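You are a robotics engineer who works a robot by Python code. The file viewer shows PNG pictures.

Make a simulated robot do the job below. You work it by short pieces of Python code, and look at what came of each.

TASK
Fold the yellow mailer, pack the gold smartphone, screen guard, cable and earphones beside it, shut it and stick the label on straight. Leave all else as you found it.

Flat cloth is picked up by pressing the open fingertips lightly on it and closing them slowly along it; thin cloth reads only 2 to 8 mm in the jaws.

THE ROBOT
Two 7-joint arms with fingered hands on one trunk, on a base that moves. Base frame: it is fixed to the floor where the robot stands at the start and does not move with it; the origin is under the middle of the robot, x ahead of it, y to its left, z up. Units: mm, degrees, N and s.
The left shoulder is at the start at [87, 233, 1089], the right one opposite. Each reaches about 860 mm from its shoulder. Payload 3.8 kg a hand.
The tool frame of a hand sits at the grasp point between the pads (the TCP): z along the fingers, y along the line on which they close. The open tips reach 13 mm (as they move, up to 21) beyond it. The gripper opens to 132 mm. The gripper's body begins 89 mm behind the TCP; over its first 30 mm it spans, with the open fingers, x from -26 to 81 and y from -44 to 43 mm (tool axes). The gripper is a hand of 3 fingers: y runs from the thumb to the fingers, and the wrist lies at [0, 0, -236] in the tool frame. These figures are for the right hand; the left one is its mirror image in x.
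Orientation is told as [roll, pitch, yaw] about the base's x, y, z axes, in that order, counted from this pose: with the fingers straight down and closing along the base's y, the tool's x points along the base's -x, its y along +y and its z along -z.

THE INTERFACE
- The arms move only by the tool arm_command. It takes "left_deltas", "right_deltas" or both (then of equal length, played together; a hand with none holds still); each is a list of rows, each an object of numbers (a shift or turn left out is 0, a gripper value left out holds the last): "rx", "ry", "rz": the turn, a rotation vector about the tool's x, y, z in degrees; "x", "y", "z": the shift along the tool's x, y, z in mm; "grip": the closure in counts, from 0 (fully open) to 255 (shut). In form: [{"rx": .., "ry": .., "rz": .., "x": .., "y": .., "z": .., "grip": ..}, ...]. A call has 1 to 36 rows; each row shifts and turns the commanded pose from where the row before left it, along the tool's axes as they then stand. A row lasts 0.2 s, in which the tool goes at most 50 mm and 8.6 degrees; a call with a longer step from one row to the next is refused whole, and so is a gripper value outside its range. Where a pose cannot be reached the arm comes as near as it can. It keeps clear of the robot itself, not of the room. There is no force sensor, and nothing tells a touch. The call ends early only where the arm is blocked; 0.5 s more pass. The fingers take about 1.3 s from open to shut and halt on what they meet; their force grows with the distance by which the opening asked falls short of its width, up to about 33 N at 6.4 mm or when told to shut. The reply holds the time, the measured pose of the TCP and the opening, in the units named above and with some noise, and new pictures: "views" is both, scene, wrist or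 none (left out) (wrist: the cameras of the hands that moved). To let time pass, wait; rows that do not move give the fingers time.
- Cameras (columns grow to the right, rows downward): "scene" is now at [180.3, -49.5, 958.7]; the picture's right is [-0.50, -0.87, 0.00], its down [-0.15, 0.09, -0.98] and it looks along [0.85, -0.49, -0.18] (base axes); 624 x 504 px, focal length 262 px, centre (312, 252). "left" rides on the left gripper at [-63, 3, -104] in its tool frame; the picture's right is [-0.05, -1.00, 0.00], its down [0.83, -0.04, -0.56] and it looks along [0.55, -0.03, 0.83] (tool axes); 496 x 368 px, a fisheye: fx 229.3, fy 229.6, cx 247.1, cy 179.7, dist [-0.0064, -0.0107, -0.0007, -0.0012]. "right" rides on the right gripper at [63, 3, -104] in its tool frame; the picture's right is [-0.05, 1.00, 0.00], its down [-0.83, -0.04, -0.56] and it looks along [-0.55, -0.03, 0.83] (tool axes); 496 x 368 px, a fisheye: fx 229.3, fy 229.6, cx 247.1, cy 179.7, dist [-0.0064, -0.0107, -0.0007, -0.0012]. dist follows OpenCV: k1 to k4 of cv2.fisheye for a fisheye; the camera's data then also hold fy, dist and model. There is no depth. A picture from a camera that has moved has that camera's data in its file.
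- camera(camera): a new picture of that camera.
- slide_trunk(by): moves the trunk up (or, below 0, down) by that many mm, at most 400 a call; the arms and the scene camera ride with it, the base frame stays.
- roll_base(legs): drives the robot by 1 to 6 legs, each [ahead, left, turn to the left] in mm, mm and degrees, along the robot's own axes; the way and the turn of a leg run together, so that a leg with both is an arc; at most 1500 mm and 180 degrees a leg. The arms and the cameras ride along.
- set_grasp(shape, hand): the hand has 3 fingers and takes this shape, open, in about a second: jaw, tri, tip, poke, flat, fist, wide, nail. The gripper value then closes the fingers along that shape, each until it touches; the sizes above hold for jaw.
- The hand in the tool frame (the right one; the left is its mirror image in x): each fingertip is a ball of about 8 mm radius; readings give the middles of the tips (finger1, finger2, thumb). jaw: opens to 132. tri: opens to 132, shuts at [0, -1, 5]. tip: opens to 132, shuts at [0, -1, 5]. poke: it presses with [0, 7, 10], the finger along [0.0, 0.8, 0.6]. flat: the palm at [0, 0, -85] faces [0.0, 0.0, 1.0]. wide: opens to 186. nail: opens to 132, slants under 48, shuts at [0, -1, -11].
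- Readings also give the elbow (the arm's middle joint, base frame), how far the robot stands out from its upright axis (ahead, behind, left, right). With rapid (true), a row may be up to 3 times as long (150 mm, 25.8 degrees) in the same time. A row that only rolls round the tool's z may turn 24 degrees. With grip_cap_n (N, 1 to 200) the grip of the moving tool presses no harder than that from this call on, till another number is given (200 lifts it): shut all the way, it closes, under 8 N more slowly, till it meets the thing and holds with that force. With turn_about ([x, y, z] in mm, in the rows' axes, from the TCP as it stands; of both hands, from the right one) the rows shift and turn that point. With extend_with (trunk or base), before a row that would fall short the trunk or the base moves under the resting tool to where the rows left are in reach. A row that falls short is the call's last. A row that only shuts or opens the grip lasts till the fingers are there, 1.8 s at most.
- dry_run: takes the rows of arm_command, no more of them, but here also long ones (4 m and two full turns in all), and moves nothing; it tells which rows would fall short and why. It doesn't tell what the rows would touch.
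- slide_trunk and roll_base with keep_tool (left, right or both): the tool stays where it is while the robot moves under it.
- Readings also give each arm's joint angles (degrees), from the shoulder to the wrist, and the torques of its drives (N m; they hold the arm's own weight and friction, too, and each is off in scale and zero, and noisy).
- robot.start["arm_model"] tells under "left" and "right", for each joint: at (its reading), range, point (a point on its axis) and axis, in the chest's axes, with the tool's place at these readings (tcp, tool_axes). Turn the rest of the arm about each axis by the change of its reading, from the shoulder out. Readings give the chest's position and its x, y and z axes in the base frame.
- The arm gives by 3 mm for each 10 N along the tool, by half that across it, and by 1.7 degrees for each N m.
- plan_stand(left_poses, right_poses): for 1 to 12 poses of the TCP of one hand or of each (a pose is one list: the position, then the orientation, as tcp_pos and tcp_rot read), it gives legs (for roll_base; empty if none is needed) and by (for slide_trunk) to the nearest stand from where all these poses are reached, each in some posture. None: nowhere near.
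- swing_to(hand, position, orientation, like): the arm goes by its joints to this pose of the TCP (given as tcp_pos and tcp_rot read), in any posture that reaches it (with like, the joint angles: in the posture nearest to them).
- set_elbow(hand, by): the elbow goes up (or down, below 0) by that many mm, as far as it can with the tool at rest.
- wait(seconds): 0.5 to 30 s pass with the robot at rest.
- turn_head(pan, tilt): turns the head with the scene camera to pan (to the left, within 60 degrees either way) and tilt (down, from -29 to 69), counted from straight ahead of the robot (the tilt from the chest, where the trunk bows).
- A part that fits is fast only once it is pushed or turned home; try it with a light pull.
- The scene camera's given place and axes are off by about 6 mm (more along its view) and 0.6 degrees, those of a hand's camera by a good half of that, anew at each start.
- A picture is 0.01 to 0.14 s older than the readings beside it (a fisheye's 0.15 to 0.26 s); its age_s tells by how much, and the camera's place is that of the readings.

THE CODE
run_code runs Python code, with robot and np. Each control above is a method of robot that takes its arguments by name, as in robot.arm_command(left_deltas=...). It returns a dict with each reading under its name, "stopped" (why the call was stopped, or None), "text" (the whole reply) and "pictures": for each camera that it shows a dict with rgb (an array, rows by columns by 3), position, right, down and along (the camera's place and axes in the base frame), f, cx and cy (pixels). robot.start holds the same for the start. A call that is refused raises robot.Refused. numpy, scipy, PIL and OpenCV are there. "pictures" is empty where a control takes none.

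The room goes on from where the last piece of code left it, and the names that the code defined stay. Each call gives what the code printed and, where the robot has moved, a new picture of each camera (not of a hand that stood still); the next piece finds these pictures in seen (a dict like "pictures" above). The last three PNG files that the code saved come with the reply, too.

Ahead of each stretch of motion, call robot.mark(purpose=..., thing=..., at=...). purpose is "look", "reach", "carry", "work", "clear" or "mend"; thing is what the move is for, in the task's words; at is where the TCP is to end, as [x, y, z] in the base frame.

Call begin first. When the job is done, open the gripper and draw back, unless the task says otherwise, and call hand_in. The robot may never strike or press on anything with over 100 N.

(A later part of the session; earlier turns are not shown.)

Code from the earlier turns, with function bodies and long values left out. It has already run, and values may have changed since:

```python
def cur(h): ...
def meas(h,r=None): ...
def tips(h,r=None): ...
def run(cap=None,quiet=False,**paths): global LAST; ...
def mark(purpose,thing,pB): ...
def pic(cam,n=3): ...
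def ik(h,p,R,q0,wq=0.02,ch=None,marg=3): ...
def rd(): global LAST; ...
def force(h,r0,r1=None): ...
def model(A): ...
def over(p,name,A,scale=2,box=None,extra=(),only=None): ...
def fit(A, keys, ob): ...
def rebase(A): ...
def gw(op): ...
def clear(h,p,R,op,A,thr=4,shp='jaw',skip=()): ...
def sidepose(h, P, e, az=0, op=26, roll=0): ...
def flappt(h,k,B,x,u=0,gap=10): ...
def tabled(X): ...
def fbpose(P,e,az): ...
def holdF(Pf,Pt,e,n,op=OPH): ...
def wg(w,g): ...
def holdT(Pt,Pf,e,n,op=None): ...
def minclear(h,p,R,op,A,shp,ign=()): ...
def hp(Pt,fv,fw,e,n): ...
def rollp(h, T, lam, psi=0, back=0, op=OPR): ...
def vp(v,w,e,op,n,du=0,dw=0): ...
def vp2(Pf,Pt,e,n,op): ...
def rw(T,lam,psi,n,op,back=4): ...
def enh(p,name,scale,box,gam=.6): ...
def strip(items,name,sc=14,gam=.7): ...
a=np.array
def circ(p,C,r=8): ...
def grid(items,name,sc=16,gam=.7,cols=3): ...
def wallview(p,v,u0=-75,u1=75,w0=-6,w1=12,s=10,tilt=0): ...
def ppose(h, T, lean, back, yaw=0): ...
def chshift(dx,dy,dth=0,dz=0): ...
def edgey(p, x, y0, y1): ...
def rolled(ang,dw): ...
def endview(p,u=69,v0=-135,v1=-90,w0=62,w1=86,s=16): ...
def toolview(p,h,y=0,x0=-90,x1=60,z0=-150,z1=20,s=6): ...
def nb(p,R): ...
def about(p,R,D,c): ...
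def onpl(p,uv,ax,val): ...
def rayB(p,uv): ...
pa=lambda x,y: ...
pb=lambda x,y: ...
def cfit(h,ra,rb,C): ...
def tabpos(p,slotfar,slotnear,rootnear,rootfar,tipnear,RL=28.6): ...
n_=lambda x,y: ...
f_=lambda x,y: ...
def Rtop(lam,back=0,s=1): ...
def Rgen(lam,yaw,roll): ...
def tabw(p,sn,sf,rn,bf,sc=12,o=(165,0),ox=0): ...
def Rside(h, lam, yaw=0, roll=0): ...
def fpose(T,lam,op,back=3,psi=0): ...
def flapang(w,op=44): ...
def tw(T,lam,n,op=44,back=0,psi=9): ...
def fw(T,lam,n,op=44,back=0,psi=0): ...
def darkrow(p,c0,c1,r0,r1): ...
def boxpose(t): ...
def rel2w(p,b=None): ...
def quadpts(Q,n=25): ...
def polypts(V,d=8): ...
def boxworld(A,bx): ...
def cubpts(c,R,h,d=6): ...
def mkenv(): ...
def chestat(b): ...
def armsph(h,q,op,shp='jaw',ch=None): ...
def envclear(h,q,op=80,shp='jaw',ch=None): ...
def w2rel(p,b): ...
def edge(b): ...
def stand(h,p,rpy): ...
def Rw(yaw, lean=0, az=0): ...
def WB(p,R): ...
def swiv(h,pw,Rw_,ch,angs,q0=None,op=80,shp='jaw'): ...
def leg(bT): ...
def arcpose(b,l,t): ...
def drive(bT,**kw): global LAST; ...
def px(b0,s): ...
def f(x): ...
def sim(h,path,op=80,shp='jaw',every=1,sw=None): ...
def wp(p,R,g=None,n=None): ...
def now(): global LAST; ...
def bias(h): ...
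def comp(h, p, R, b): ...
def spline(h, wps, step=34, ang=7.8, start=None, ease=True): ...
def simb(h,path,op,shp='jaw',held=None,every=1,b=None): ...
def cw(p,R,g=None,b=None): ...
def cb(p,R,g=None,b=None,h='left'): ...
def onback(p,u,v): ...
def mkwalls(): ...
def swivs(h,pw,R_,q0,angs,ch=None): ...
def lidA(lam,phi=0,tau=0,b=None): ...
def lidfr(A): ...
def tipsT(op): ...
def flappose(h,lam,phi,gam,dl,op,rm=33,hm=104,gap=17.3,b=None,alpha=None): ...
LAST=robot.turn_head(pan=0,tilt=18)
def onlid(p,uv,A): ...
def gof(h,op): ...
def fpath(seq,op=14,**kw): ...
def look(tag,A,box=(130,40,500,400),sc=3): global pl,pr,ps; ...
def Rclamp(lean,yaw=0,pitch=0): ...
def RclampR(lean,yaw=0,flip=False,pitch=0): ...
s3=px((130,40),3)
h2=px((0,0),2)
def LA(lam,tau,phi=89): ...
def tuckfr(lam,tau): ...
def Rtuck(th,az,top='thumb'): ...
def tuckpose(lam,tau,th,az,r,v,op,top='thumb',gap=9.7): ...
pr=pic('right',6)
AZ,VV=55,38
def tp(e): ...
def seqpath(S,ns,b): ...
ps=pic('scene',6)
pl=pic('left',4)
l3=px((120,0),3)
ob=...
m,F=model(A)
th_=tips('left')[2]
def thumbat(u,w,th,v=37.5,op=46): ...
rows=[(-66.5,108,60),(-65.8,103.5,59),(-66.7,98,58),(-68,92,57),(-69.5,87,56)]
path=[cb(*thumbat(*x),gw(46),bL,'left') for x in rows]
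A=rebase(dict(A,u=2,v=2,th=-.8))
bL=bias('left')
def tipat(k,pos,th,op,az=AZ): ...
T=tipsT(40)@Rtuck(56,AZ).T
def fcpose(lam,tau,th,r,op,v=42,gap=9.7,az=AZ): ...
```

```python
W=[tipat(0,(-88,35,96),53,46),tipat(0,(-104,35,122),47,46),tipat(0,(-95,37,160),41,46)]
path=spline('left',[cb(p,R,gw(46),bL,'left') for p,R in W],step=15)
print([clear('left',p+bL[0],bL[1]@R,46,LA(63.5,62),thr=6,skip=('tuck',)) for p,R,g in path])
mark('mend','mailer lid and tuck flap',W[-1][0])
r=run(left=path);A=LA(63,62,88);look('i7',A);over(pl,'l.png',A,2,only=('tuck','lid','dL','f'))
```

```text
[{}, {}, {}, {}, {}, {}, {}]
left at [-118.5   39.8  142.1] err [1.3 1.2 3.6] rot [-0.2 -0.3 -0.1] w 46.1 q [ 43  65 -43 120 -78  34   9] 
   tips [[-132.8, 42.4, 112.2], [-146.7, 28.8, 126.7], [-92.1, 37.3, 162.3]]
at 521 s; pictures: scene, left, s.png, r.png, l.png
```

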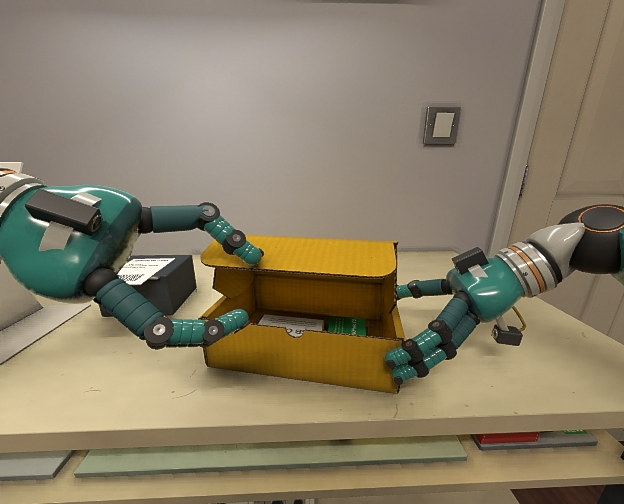

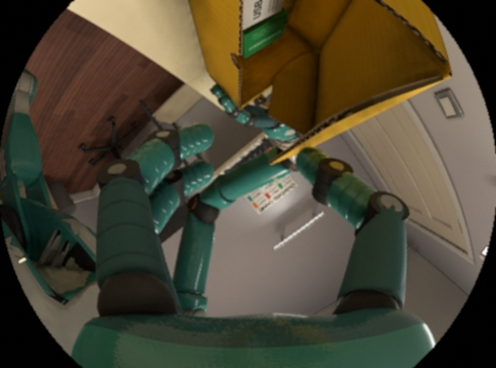

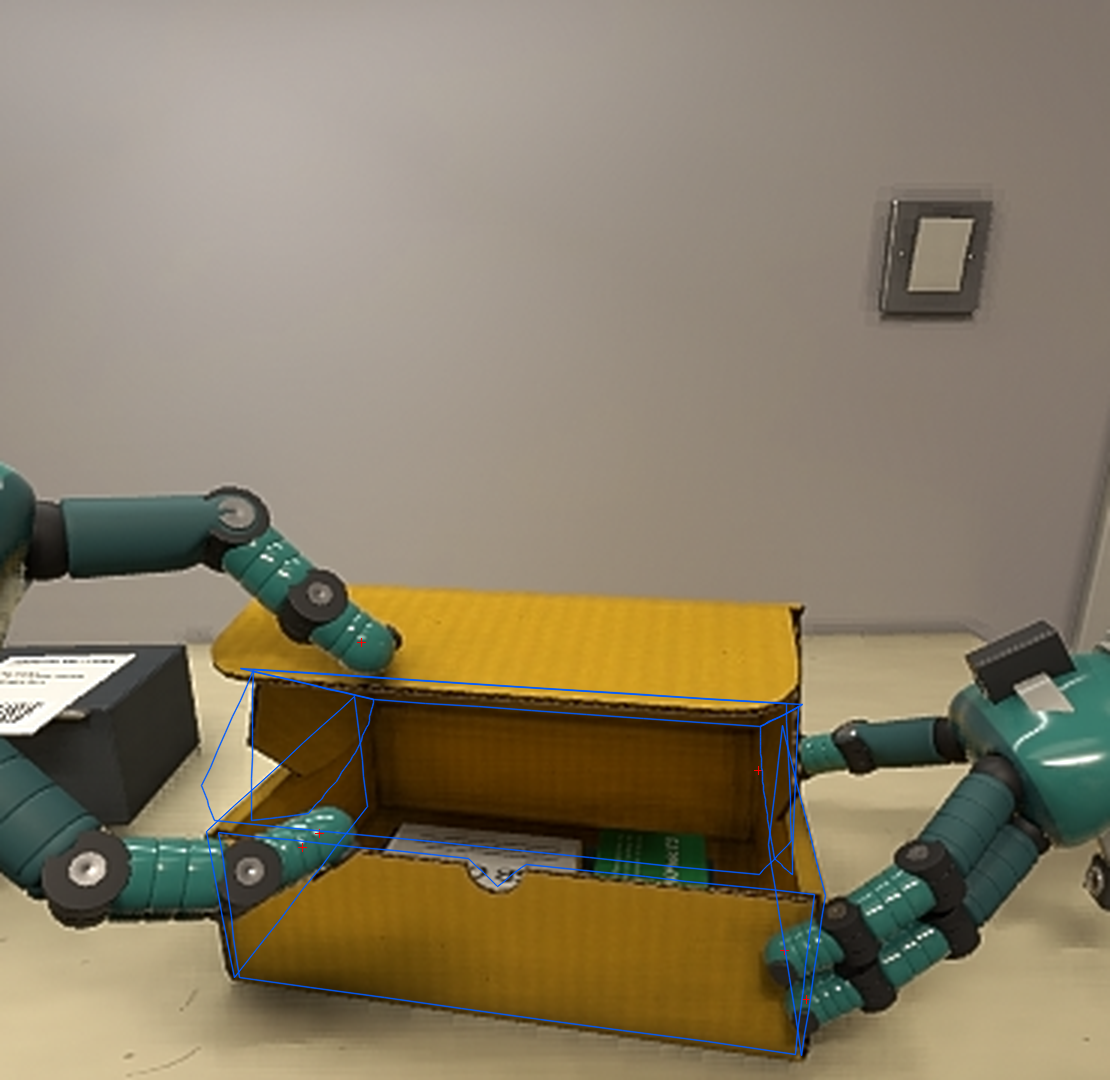

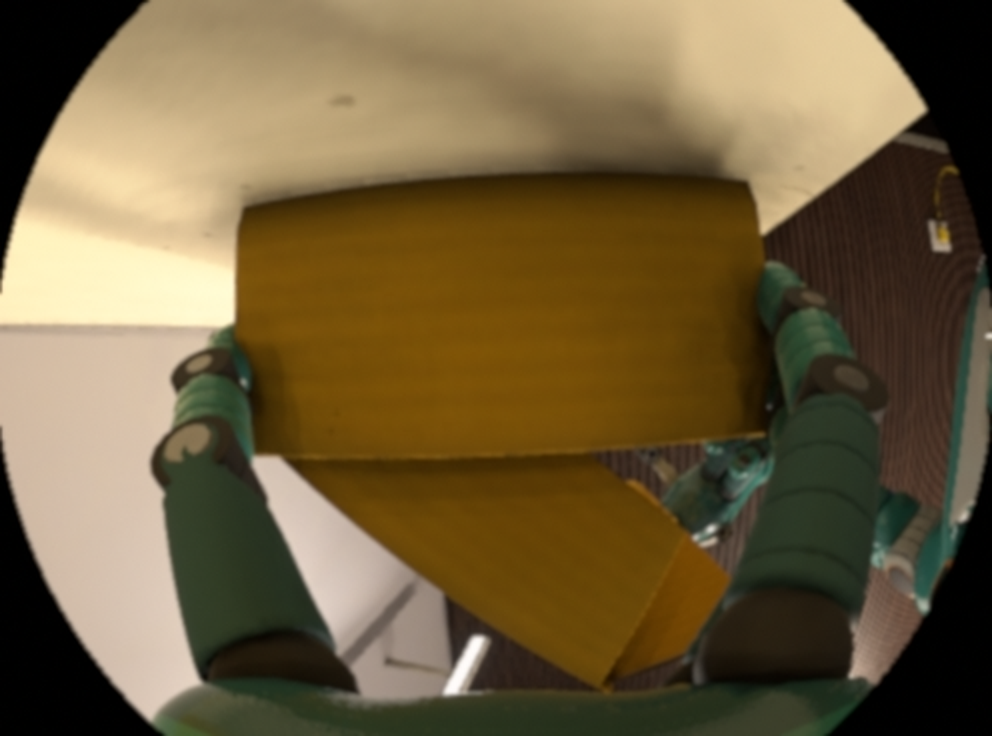

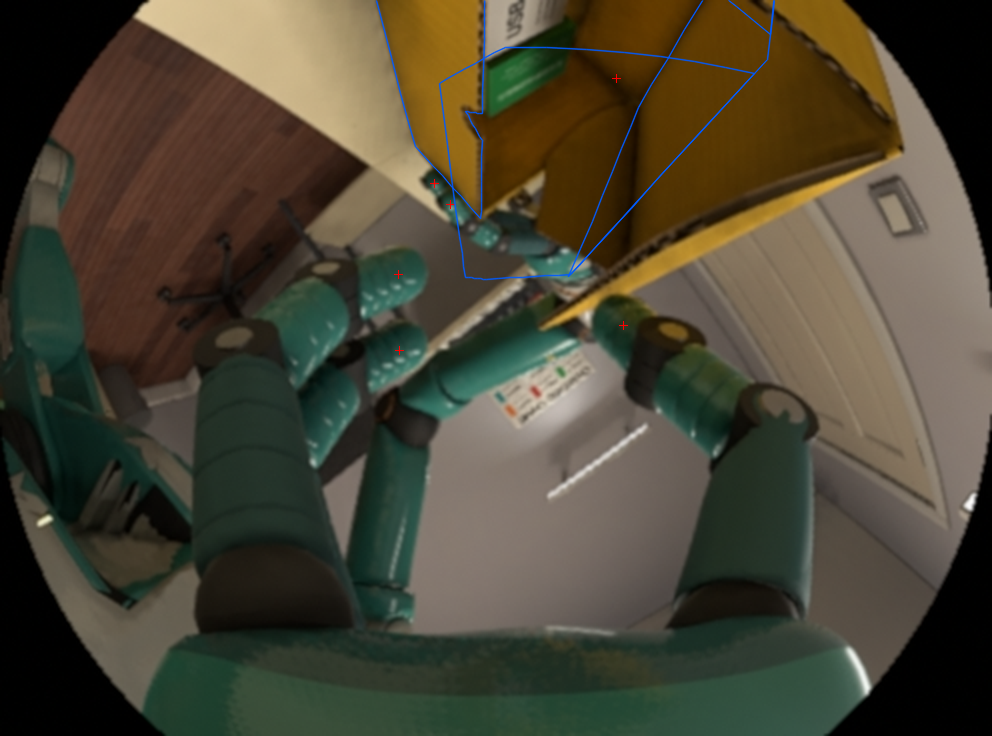

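```python
ps=pic('scene',6);pl=pic('left',4)
ob=[(ps,'base',(-73,-116),s3(810,1059)),(ps,'base',(-73,116),s3(234,981)),(ps,'f',(70,-116),s3(205,833)),(pl,'f',(70,113),h2(482,218)),(pl,'f',(59,0),h2(463,110)),
    (ps,'lid',(140,-105.5),s3(804,608)),(pl,'lid',(140,105.5),h2(901,151)),(ps,'tuck',(62,-60),s3(680,710)),(pl,'tuck',(62,-88),h2(540,328)),(pr,'lid',(140,-105.5),h2(611,690))]
A=fit(LA(48,60,88),['u','v','th','lid','tuck'],ob);print('lam',A['lid']+A['b']-90)
m,F=model(A);th_=tips('left')[2];print('thumb in tuck frame',(np.linalg.inv(F['tuck'])@np.r_[th_,1]).round(1));print(m['tuck'][[0,2]].round(1))
for e in [(36,60,10,40,42),(45,62,14,40,42),(54,72,24,39,42),(60,90,32,37,42),(62,107,38,35,42),(62,107,38,35,36),(62,107,34,35,42)]:
    p,R,X=fcpose(*e);print(e,p.round(),X,clear('left',p,R,e[4],LA(e[0],e[1]),thr=6),ik('left',p,R,LAST['left_joint angles'])[0].round())
```

```text
{'u': -1.1, 'v': 0.1, 'th': 0.3, 'lid': 47.3, 'tuck': 60.0} res [-2.1 -0.  -1.5  0.3  1.7  0.1 -1.   0.6  0.   1.4 -0.3 -1.5 -4.4 -1.1 -4.1 -0.8 -2.3 -0.2 -1.   2.5]
lam 47.75141745338462
thumb in tuck frame [ 56.4  37.6 -14.4   1. ]
[[ -33.3 -100.   165.8]
 [ -92.4  -90.4  146.9]]
(36, 60, 10, 40, 42) [-26.  39. 208.] {'fing': [[41, 29], [40, 10]], 'thumb(lid)': [152, 27]} {'fctip:tuck': 0, 'fcL0:tuck': 2} [ 69.  51. -46.  84. -59.  67.  22.]
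(45, 62, 14, 40, 42) [-44.  39. 188.] {'fing': [[39, 29], [40, 10]], 'thumb(lid)': [146, 25]} {'fctip:tuck': 0, 'fcL0:tuck': 3} [ 64.  54. -46.  92. -61.  62.  21.]
(54, 72, 24, 39, 42) [-58.  39. 162.] {'fing': [[35, 29], [39, 10]], 'thumb(lid)': [141, 22]} {'fctip:tuck': 0, 'fcL0:tuck': 3} [ 57.  57. -45. 100. -66.  52.  15.]
(60, 90, 32, 37, 42) [-59.  39. 141.] {'fing': [[28, 27], [37, 10]], 'thumb(lid)': [132, 19]} {'fctip:tuck': 0, 'fcL0:tuck': 4} [ 52.  57. -44. 103. -70.  46.   8.]
(62, 107, 38, 35, 42) [-54.  39. 133.] {'fing': [[22, 25], [35, 10]], 'thumb(lid)': [125, 21]} {'fctip:tuck': 0, 'fcL0:tuck': 5} [ 49.  56. -44. 104. -72.  42.   2.]
(62, 107, 38, 35, 36) [-56.  39. 131.] {'fing': [[22, 25], [35, 10]], 'thumb(lid)': [127, 16]} {'thtip:lid': 5, 'fctip:tuck': 0, 'fcL0:tuck': 5} [ 49.  56. -44. 104. -72.  42.   2.]
(62, 107, 34, 35, 42) [-52.  39. 132.] {'fing': [[21, 24], [35, 10]], 'thumb(lid)': [121, 20]} {'fctip:tuck': 0, 'fcL0:tuck': 5} [ 51.  56. -44. 102. -71.  45.   5.]
at 521 s; pictures: none, as the robot has not moved
```

```python
A=rebase(A);bL=bias('left');pL,RL=meas('left')
p1,R1,_=fcpose(47.7,60,17,43,36,gap=14)
W=[(a([-110,39,168.]),Rtuck(29,AZ),gw(36)),(a([-82,39,186.]),Rtuck(21,AZ),gw(36)),(p1,R1,gw(36))]
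path=spline('left',[cb(*w,bL,'left') for w in W],step=18)
for p,R,g in path: print((p+bL[0]).round(),clear('left',p+bL[0],bL[1]@R,40,LA(47.7,60),thr=9),clear('left',p+bL[0],bL[1]@R,40,LA(44,60),thr=5))
print(p1)
def fcseq(S,ns,b):
    out=[]
    for i,n_ in enumerate(ns):
        for k in np.arange(1,n_+1)/n_:
            e=a(S[i],float)*(1-k)+a(S[i+1],float)*k;p,R,X=fcpose(*e);out.append((e,cb(p,R,gw(e[4]),b,'left'),X))
    return out
o=fcseq([(47.7,60,17,43,36),(54,72,24,40,36),(59,90,31,37,36),(61.5,106,36,35,36)],[3,3,3],bL)
for e,(p,R,g),X in o: print(e.round(),p.round(),X,model(LA(e[0],e[1]))[0]['tuck'][2].round(),clear('left',p+bL[0],bL[1]@R,e[4],LA(e[0],e[1]),thr=5))
```

```text
[-116.   40.  154.] {} {'thtip:tuck': 2}
[-108.   39.  171.] {} {}
[-89.  39. 185.] {} {}
[-68.  39. 186.] {'fctip:tuck': 7} {'fctip:tuck': -1, 'fcL0:tuck': 3}
[-57.  39. 186.] {'fctip:tuck': 4, 'fcL0:tuck': 7} {'fctip:tuck': -4, 'fcL0:tuck': -1}
[-56.7  39.2 185.9]
[50. 64. 19. 42. 36.] [-59.  38. 171.] {'fing': [[40, 29], [42, 10]], 'thumb(lid)': [150, 17]} [-93. -90. 137.] {'fctip:tuck': 0, 'fcL0:tuck': 3}
[52. 68. 22. 41. 36.] [-62.  38. 164.] {'fing': [[38, 29], [41, 10]], 'thumb(lid)': [147, 16]} [-93. -90. 127.] {'fctip:tuck': 0, 'fcL0:tuck': 3}
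[54. 72. 24. 40. 36.] [-63.  38. 157.] {'fing': [[36, 29], [40, 10]], 'thumb(lid)': [144, 15]} [-93. -90. 118.] {'fctip:tuck': 0, 'fcL0:tuck': 3}
[56. 78. 26. 39. 36.] [-63.  38. 150.] {'fing': [[33, 28], [39, 10]], 'thumb(lid)': [141, 15]} [-90. -90. 108.] {'thtip:lid': 4, 'fctip:tuck': 0, 'fcL0:tuck': 4, 'thtip:tuck': 5}
[57. 84. 29. 38. 36.] [-63.  38. 144.] {'fing': [[30, 28], [38, 10]], 'thumb(lid)': [138, 14]} [-86. -90.  99.] {'thtip:lid': 4, 'fctip:tuck': 0, 'fcL0:tuck': 4, 'thtip:tuck': 5}
[59. 90. 31. 37. 36.] [-62.  38. 138.] {'fing': [[28, 27], [37, 10]], 'thumb(lid)': [134, 14]} [-81. -90.  91.] {'thtip:lid': 4, 'fctip:tuck': 0, 'fcL0:tuck': 4}
[60. 95. 33. 36. 36.] [-61.  38. 134.] {'fing': [[26, 26], [36, 10]], 'thumb(lid)': [132, 14]} [-76. -90.  86.] {'thtip:lid': 4, 'fctip:tuck': 0, 'fcL0:tuck': 4}
[ 61. 101.  34.  36.  36.] [-59.  38. 131.] {'fing': [[24, 25], [36, 10]], 'thumb(lid)': [129, 15]} [-71. -90.  82.] {'thtip:lid': 4, 'fctip:tuck': 0, 'fcL0:tuck': 5}
[ 62. 106.  36.  35.  36.] [-57.  38. 128.] {'fing': [[22, 24], [35, 10]], 'thumb(lid)': [127, 15]} [-66. -90.  78.] {'thtip:lid': 5, 'fctip:tuck': 0, 'fcL0:tuck': 5}
at 521 s; pictures: none, as the robot has not moved
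```

```python
p1,R1,_=fcpose(47.7,60,17,43,36,gap=17)
W=[(a([-110,39,171.]),Rtuck(29,AZ),gw(36)),(a([-84,39,190.]),Rtuck(21,AZ),gw(36)),(p1,R1,gw(36))]
path=spline('left',[cb(*w,bL,'left') for w in W],step=18);mark('reach','mailer lid and tuck flap',p1)
r=run(left=path);A=LA(47.7,60,88);look('i8',A);over(pl,'l.png',A,2,only=('tuck','lid','dL','f'))
```

```text
left at [-59.1  38.9 189.3] err [-0.1  0.9  4.1] rot [-0.  -0.5 -0.2] w 36.1 q [ 63  57 -46  98 -63  58  21] 
   tips [[-80.4, 41.3, 169.8], [-85.9, 28.2, 188.9], [-32.1, 35.4, 195.1]]
at 522 s; pictures: scene, left, s.png, r.png, l.png
```

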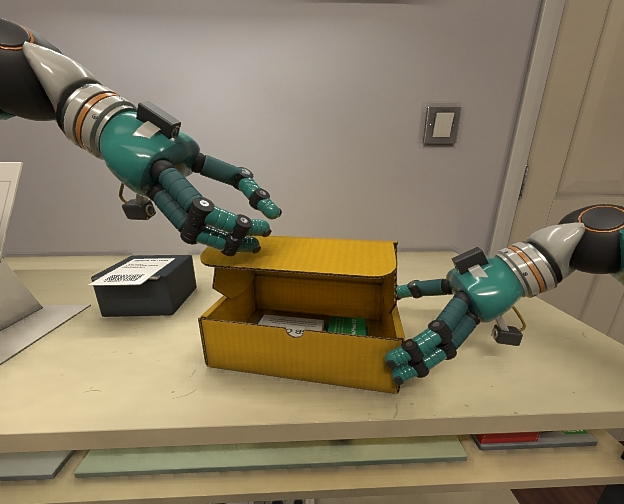

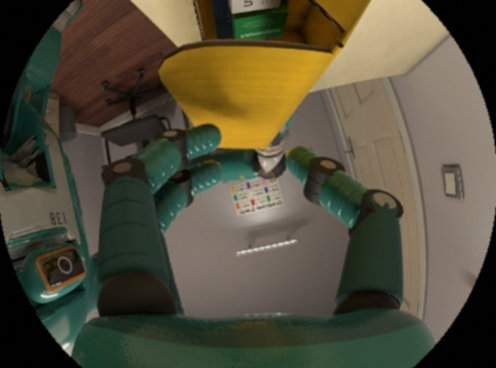

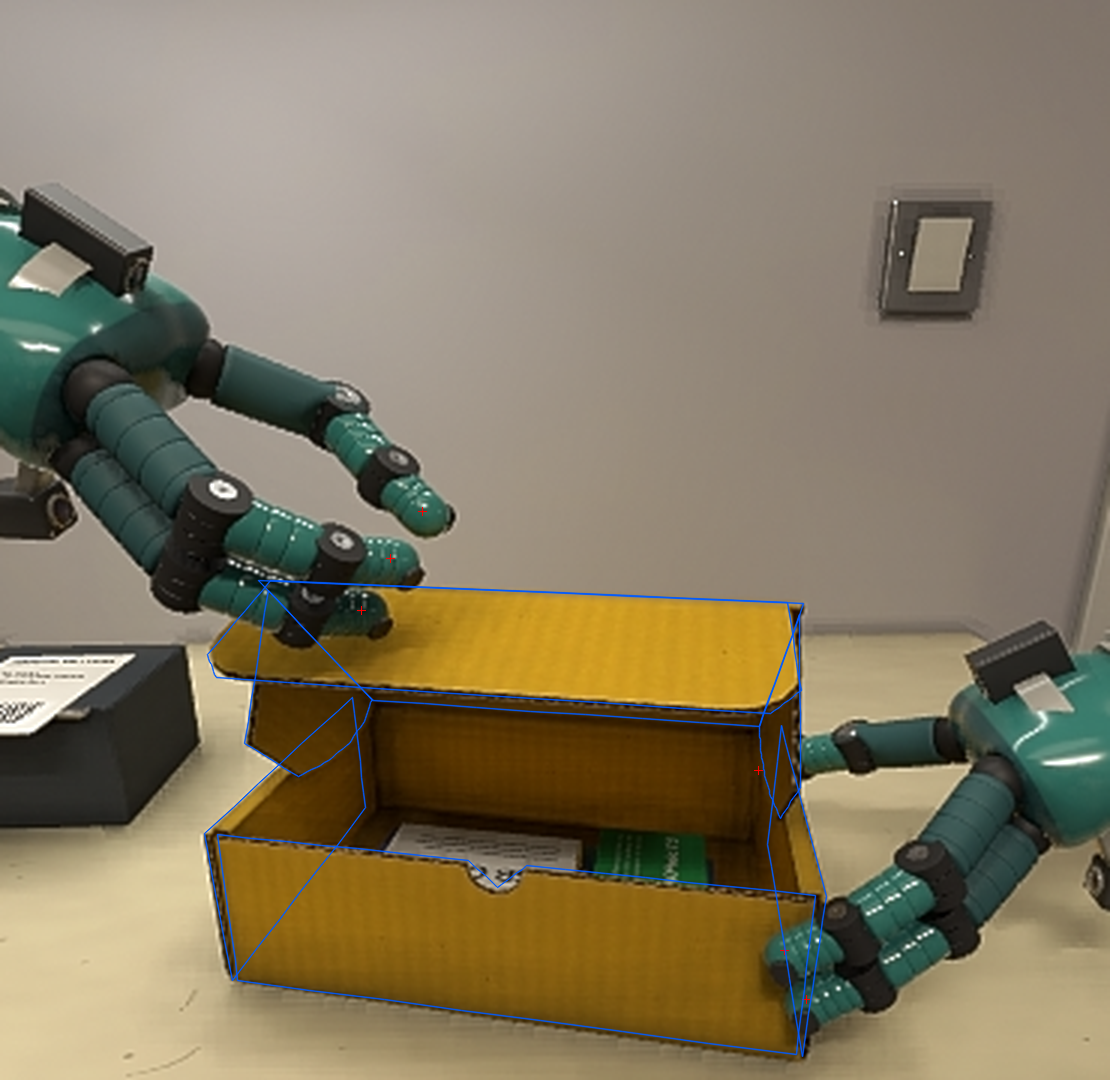

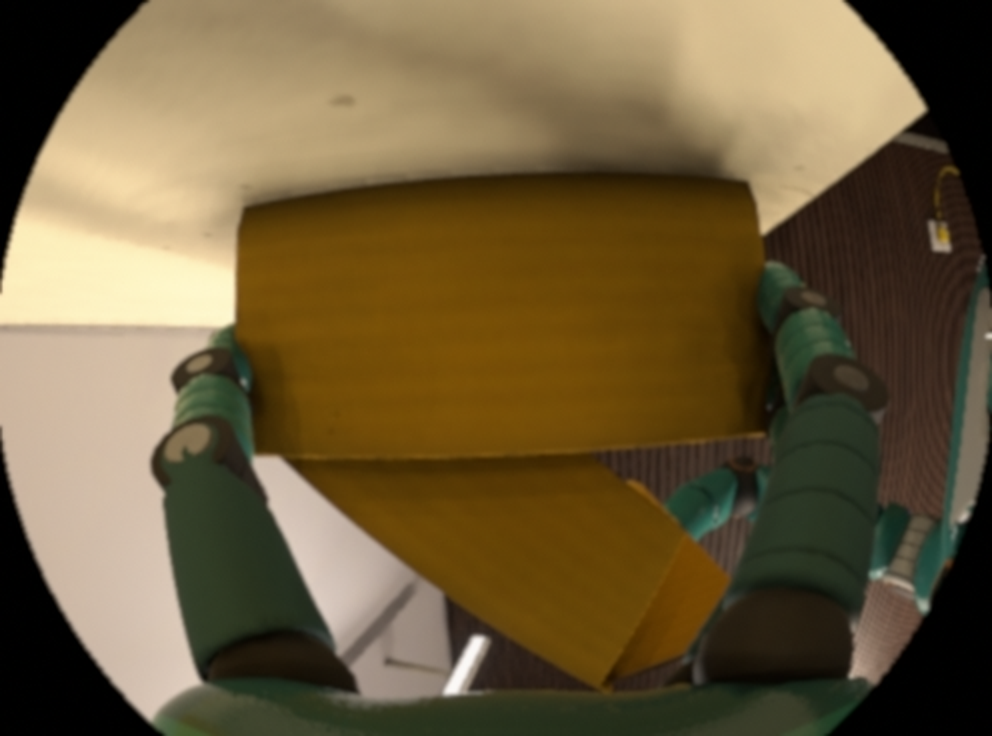

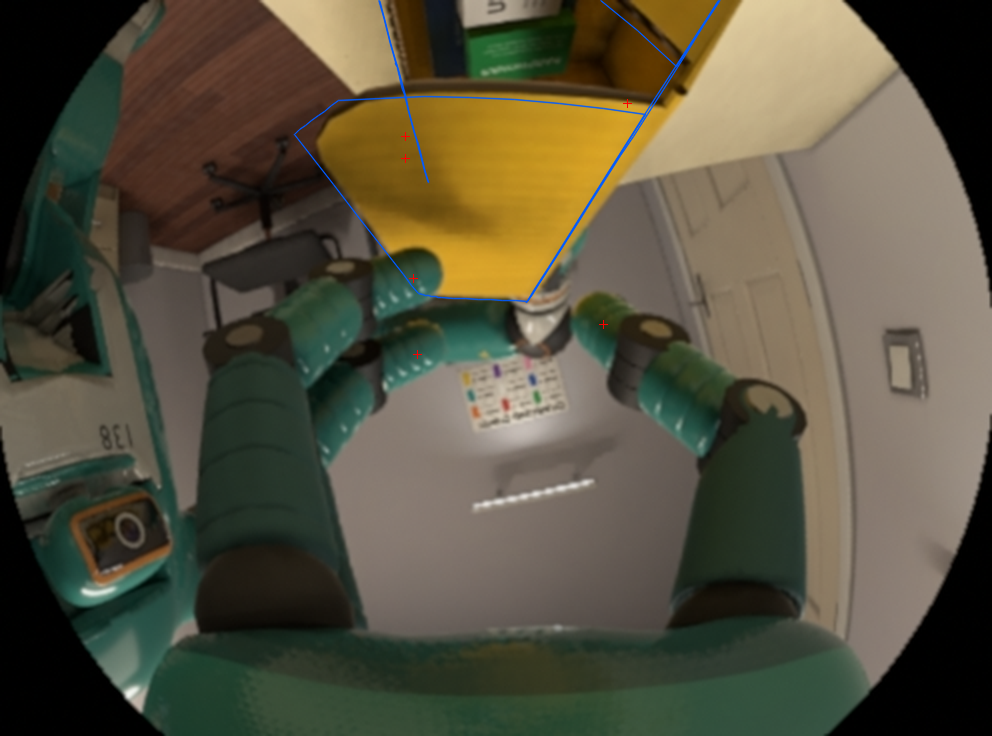

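```python
bL=bias('left')
o=fcseq([(47.7,60,17,43,36),(54,73,24,40,36),(59,92,31,37,36),(61.5,111,36,35,36)],[3,3,3],bL)
p0,R0_,_=fcpose(47.7,60,17,43,36)
path=[cb(p0,R0_,gw(36),bL,'left')]+[x[1] for x in o];mark('work','mailer lid and tuck flap',path[-1][0])
r=run(left=path);A=LA(61.5,108,88);look('i9',A);over(pl,'l.png',A,3,(100,0,440,220),only=('tuck','lid','dL','f'))
```

```text
left at [-53.3  39.3 129.7] err [-0.7  0.9  3.2] rot [ 0.  -0.3  0.1] w 36.6 q [ 50  56 -44 103 -72  42   5] 
   tips [[-68.0, 41.5, 102.6], [-78.6, 28.3, 120.8], [-29.5, 36.0, 143.9]]
at 525 s; pictures: scene, left, s.png, r.png, l.png
```

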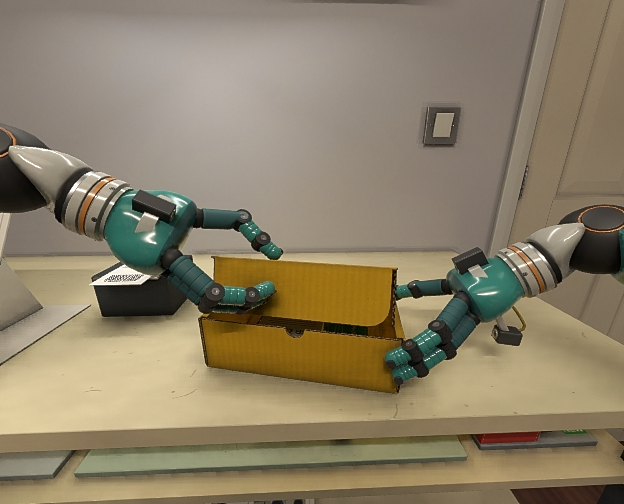

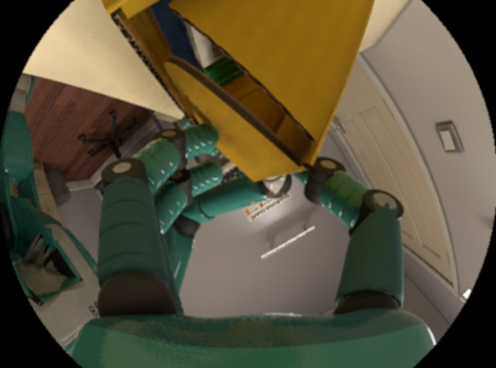

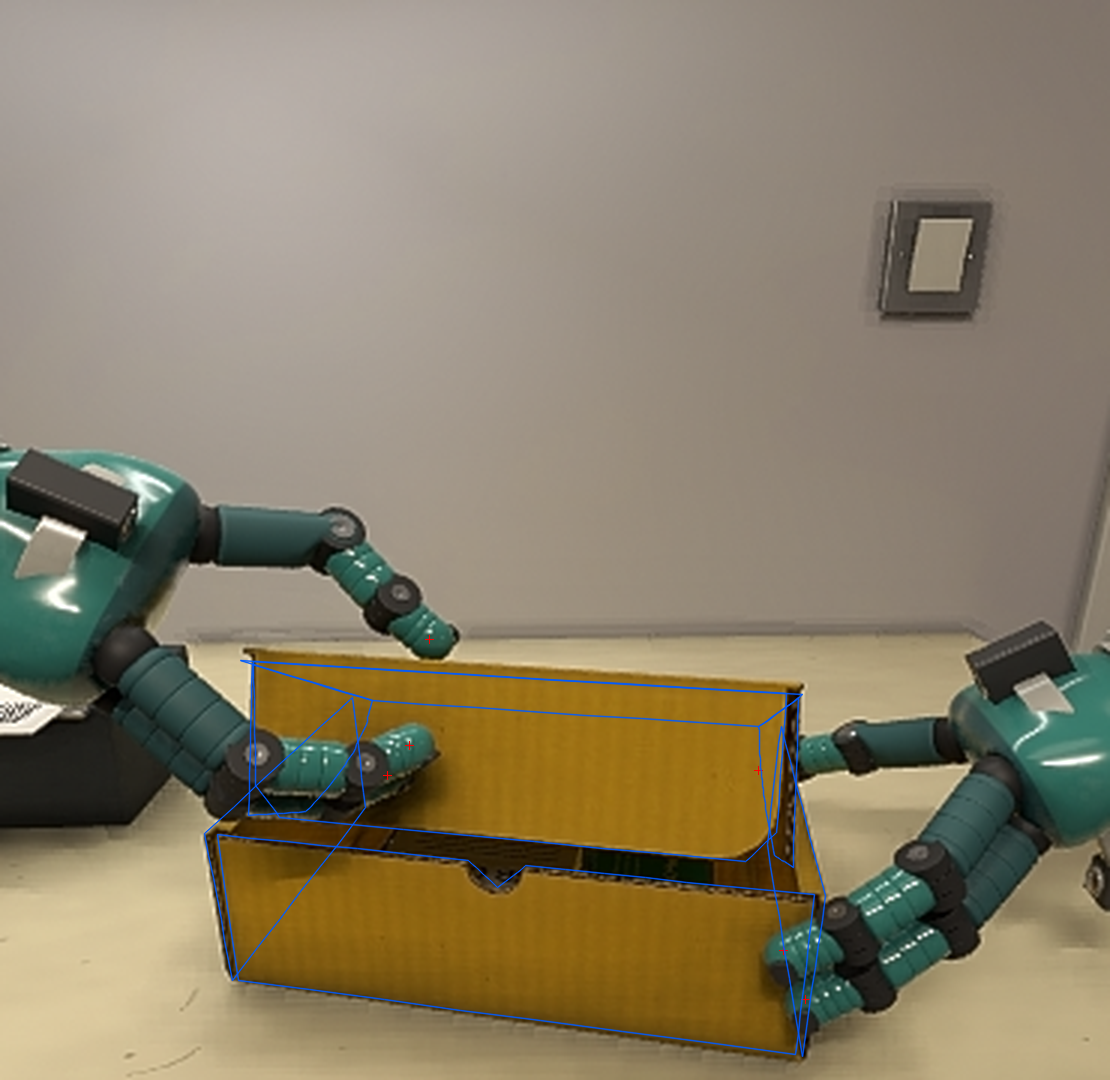

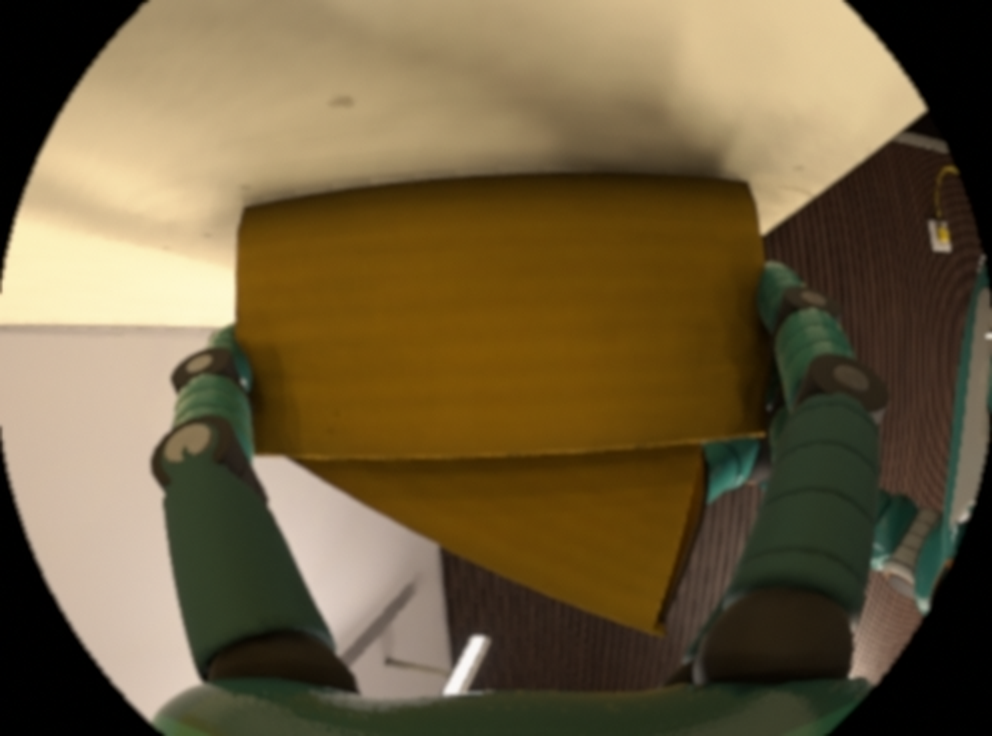

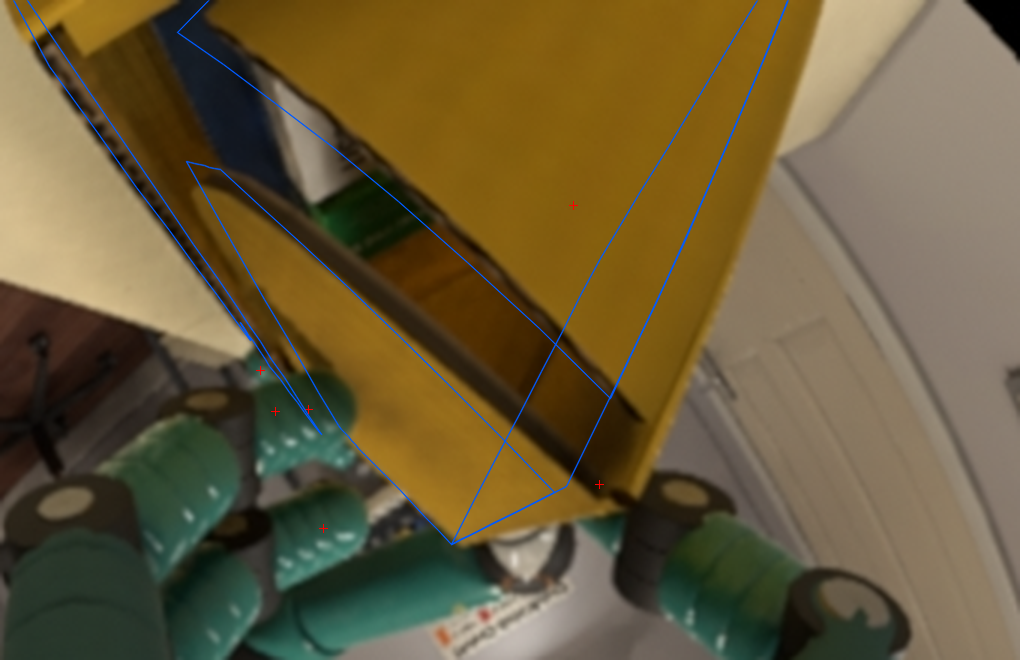

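```python
bL=bias('left')
def lidpt(lam,hm,n=9.5,v=36):
    O,aa,bb=lidfr(LA(lam,0));return O+hm*aa-n*bb+a([0,v,0])
pL,RL=meas('left')
W=[(pL+a([-1,0,-6]),RL),(pL+a([-2.3,0,-13]),RL),(pL+a([-3.5,0,-19.5]),RL)]
W+=[tipat(0,lidpt(*x[:2]),x[2],36) for x in[(70,118,29),(73,119,23),(78,120,20)]]
for (p,R),lam in zip(W,(62,65,68,70,73,78)): print((p+R@tipsT(36)[0]).round(1),(p+R@tipsT(36)[2]).round(1),clear('left',p,R,36,LA(lam,176-lam),thr=6))
path=[cb(p,R,gw(36),bL,'left') for p,R in W];mark('work','mailer lid',W[-1][0])
r=run(left=path);A=LA(78,99,89);look('j1',A)
```

```text
[-31.6  36.1 137.2] [-68.   42.   98.2] {'thtip:lid': -1, 'thL0:lid': 4, 'fctip:tuck': 3}
[-32.9  36.1 130.2] [-69.3  42.   91.2] {'thtip:lid': -1, 'thL0:lid': 4, 'fctip:tuck': 1, 'fcL0:tuck': 6}
[-34.1  36.1 123.7] [-70.5  42.   84.7] {'fctip:f': 4, 'fcL0:f': 4, 'thtip:lid': -2, 'thL0:lid': 3, 'fctip:tuck': -1, 'fcL0:tuck': 4}
[-36.7  36.  121. ] [-77.4  42.1  86.5] {'thtip:lid': -1, 'thL0:lid': 4, 'fctip:tuck': 4}
[-40.1  36.  115.6] [-84.2  42.1  85.6] {'thtip:lid': -1, 'thL0:lid': 4}
[-44.5  36.  105.9] [-90.1  42.1  78.3] {'thtip:lid': -1, 'thL0:lid': 4}
left at [-67.9  39.8  99.2] err [1.3 1.5 3.3] rot [ 0.  -0.6  0.1] w 36.2 q [ 53  54 -48  98 -67  51  11] 
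   tips [[-88.1, 42.9, 77.8], [-94.7, 29.0, 97.4], [-40.9, 36.6, 106.5]]
at 526 s; pictures: scene, left, s.png, l.png, r.png
```

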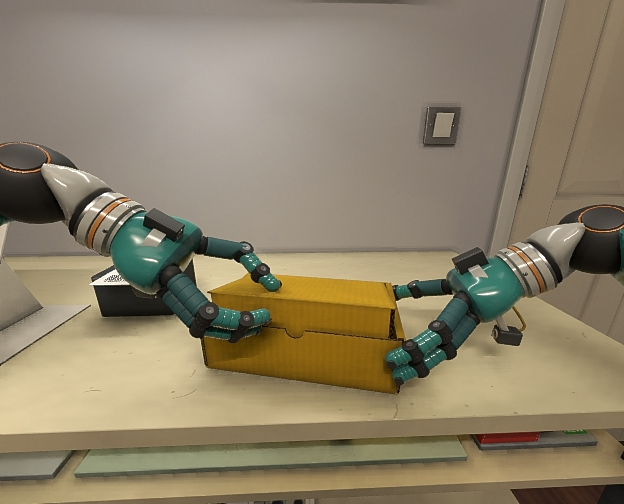

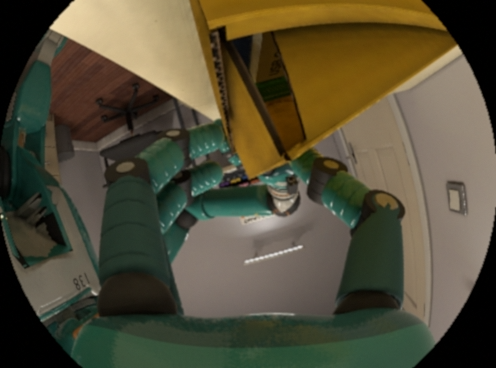

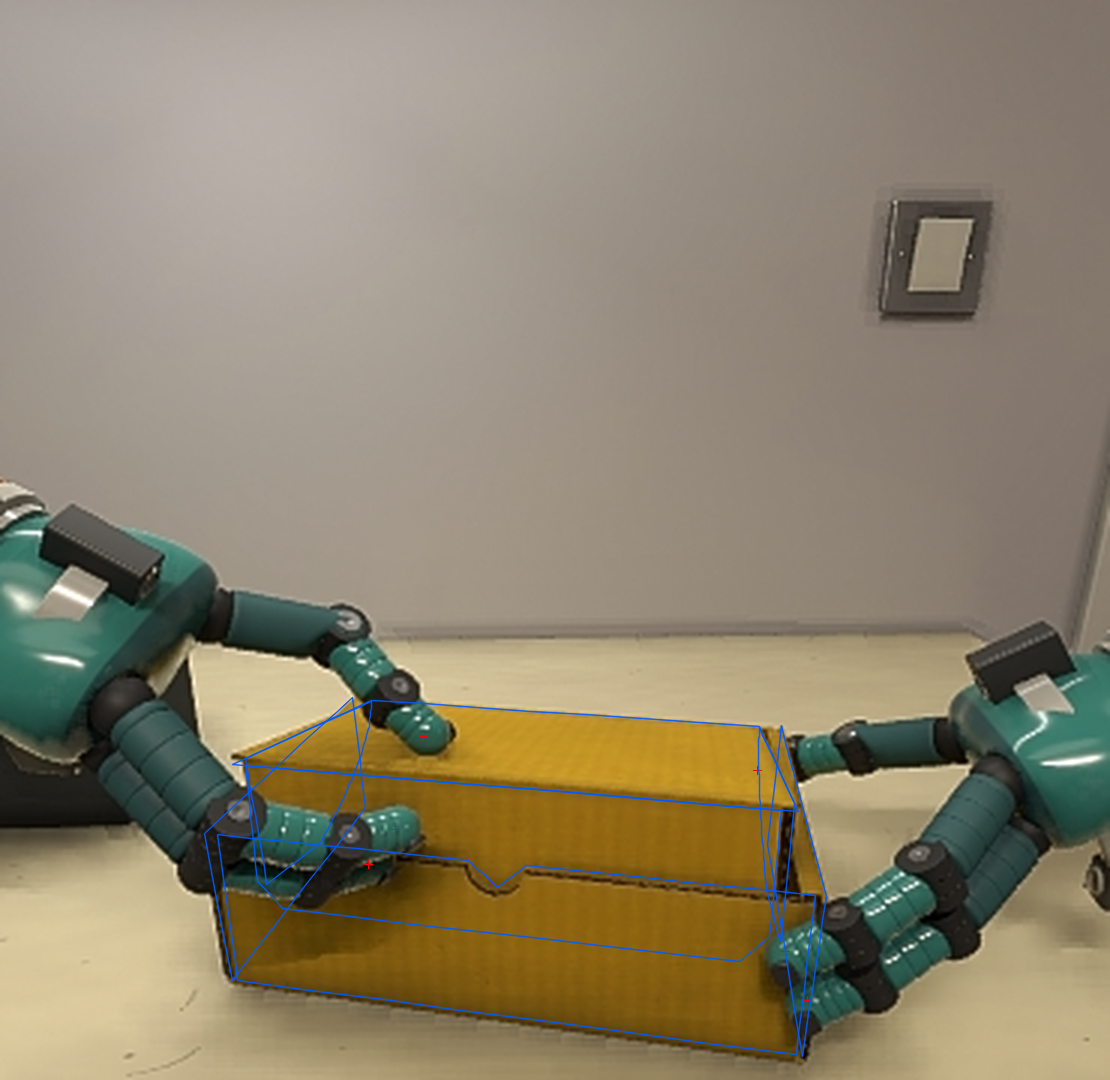

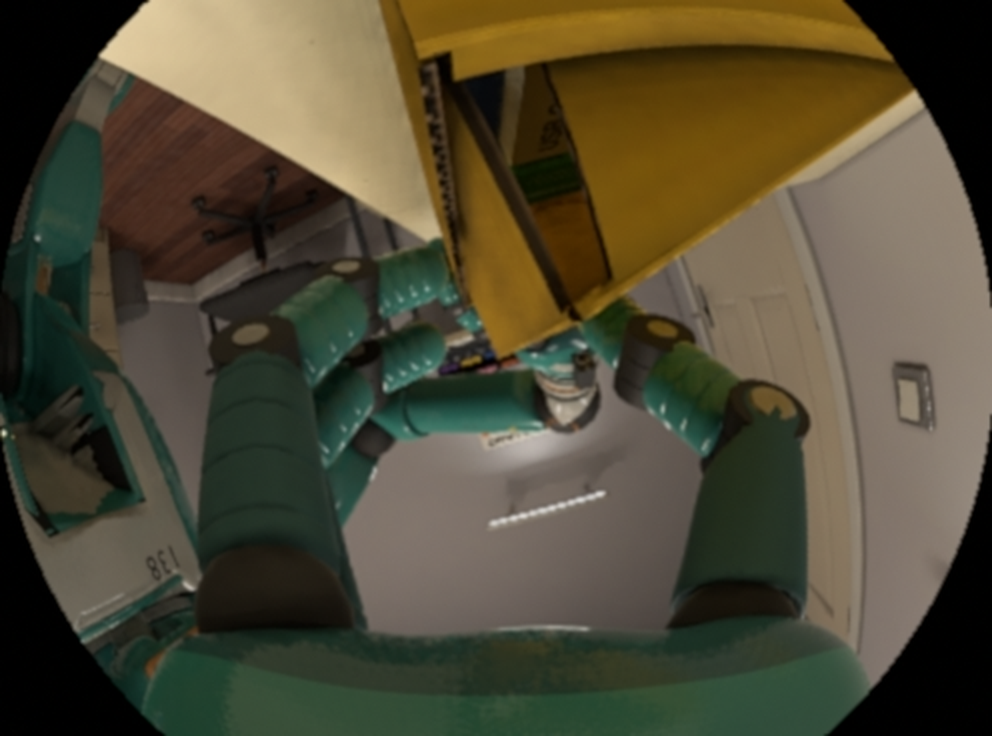

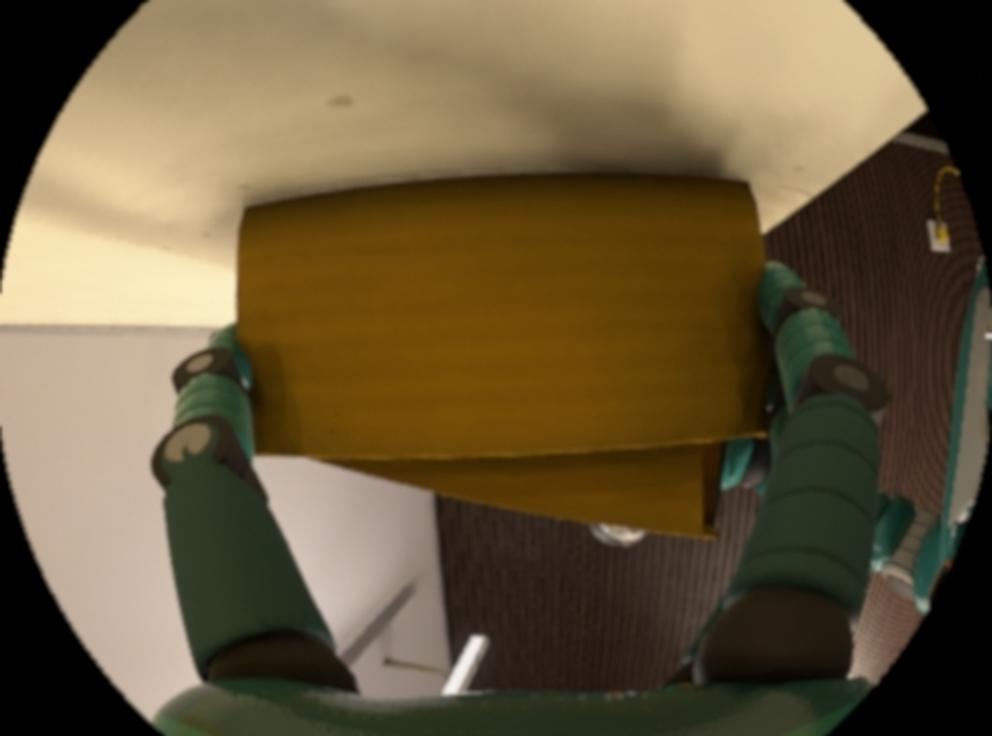

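```python
bL=bias('left');bL=(a([0.5,1.2,3.3]),bL[1])
W=[tipat(0,lidpt(*x[:2]),x[2],36) for x in[(81.5,120,20),(85,120,20),(88,120,20),(90.5,120,20),(92,120,20)]]
print([clear('left',p,R,36,LA(90,90),thr=6,skip=('lid',)) for p,R in W[-2:]])
path=[cb(p,R,gw(36),bL,'left') for p,R in W];p,R=cur('right')
mark('work','mailer lid',W[-1][0]);r0=LAST
r=run(left=path,right=[(p,R,255),(p,R,255),(p,R,gw(172)),(p,R,gw(172)),(p,R,gw(172))]);rd();print(force('left',r0).round(1));A=LA(90,90,89);look('j2',A)
```

```text
[{}, {}]
left at [-74.9  39.2  71.4] err [0.5 1.2 4.5] rot [-0.1 -0.6 -0.1] w 35.3 q [ 50  53 -49  97 -68  49   9] 
   tips [[-95.2, 42.4, 50.1], [-101.7, 28.5, 69.7], [-50.2, 35.8, 77.9]]
right at [  -2.4 -108.3   43.6] err [ 1.3 -0.2  5.3] rot [-0.1 -0.6  0.1] w 174.6 q [ 38  40 -24  86 -84  66  30] 
   tips [[-95.1, -121.3, 37.5], [-99.5, -110.2, 58.3], [92.7, -116.8, 48.7]]
[-0.7 -0.2  0.5]
at 528 s; pictures: scene, right, left, s.png, l.png, r.png
```

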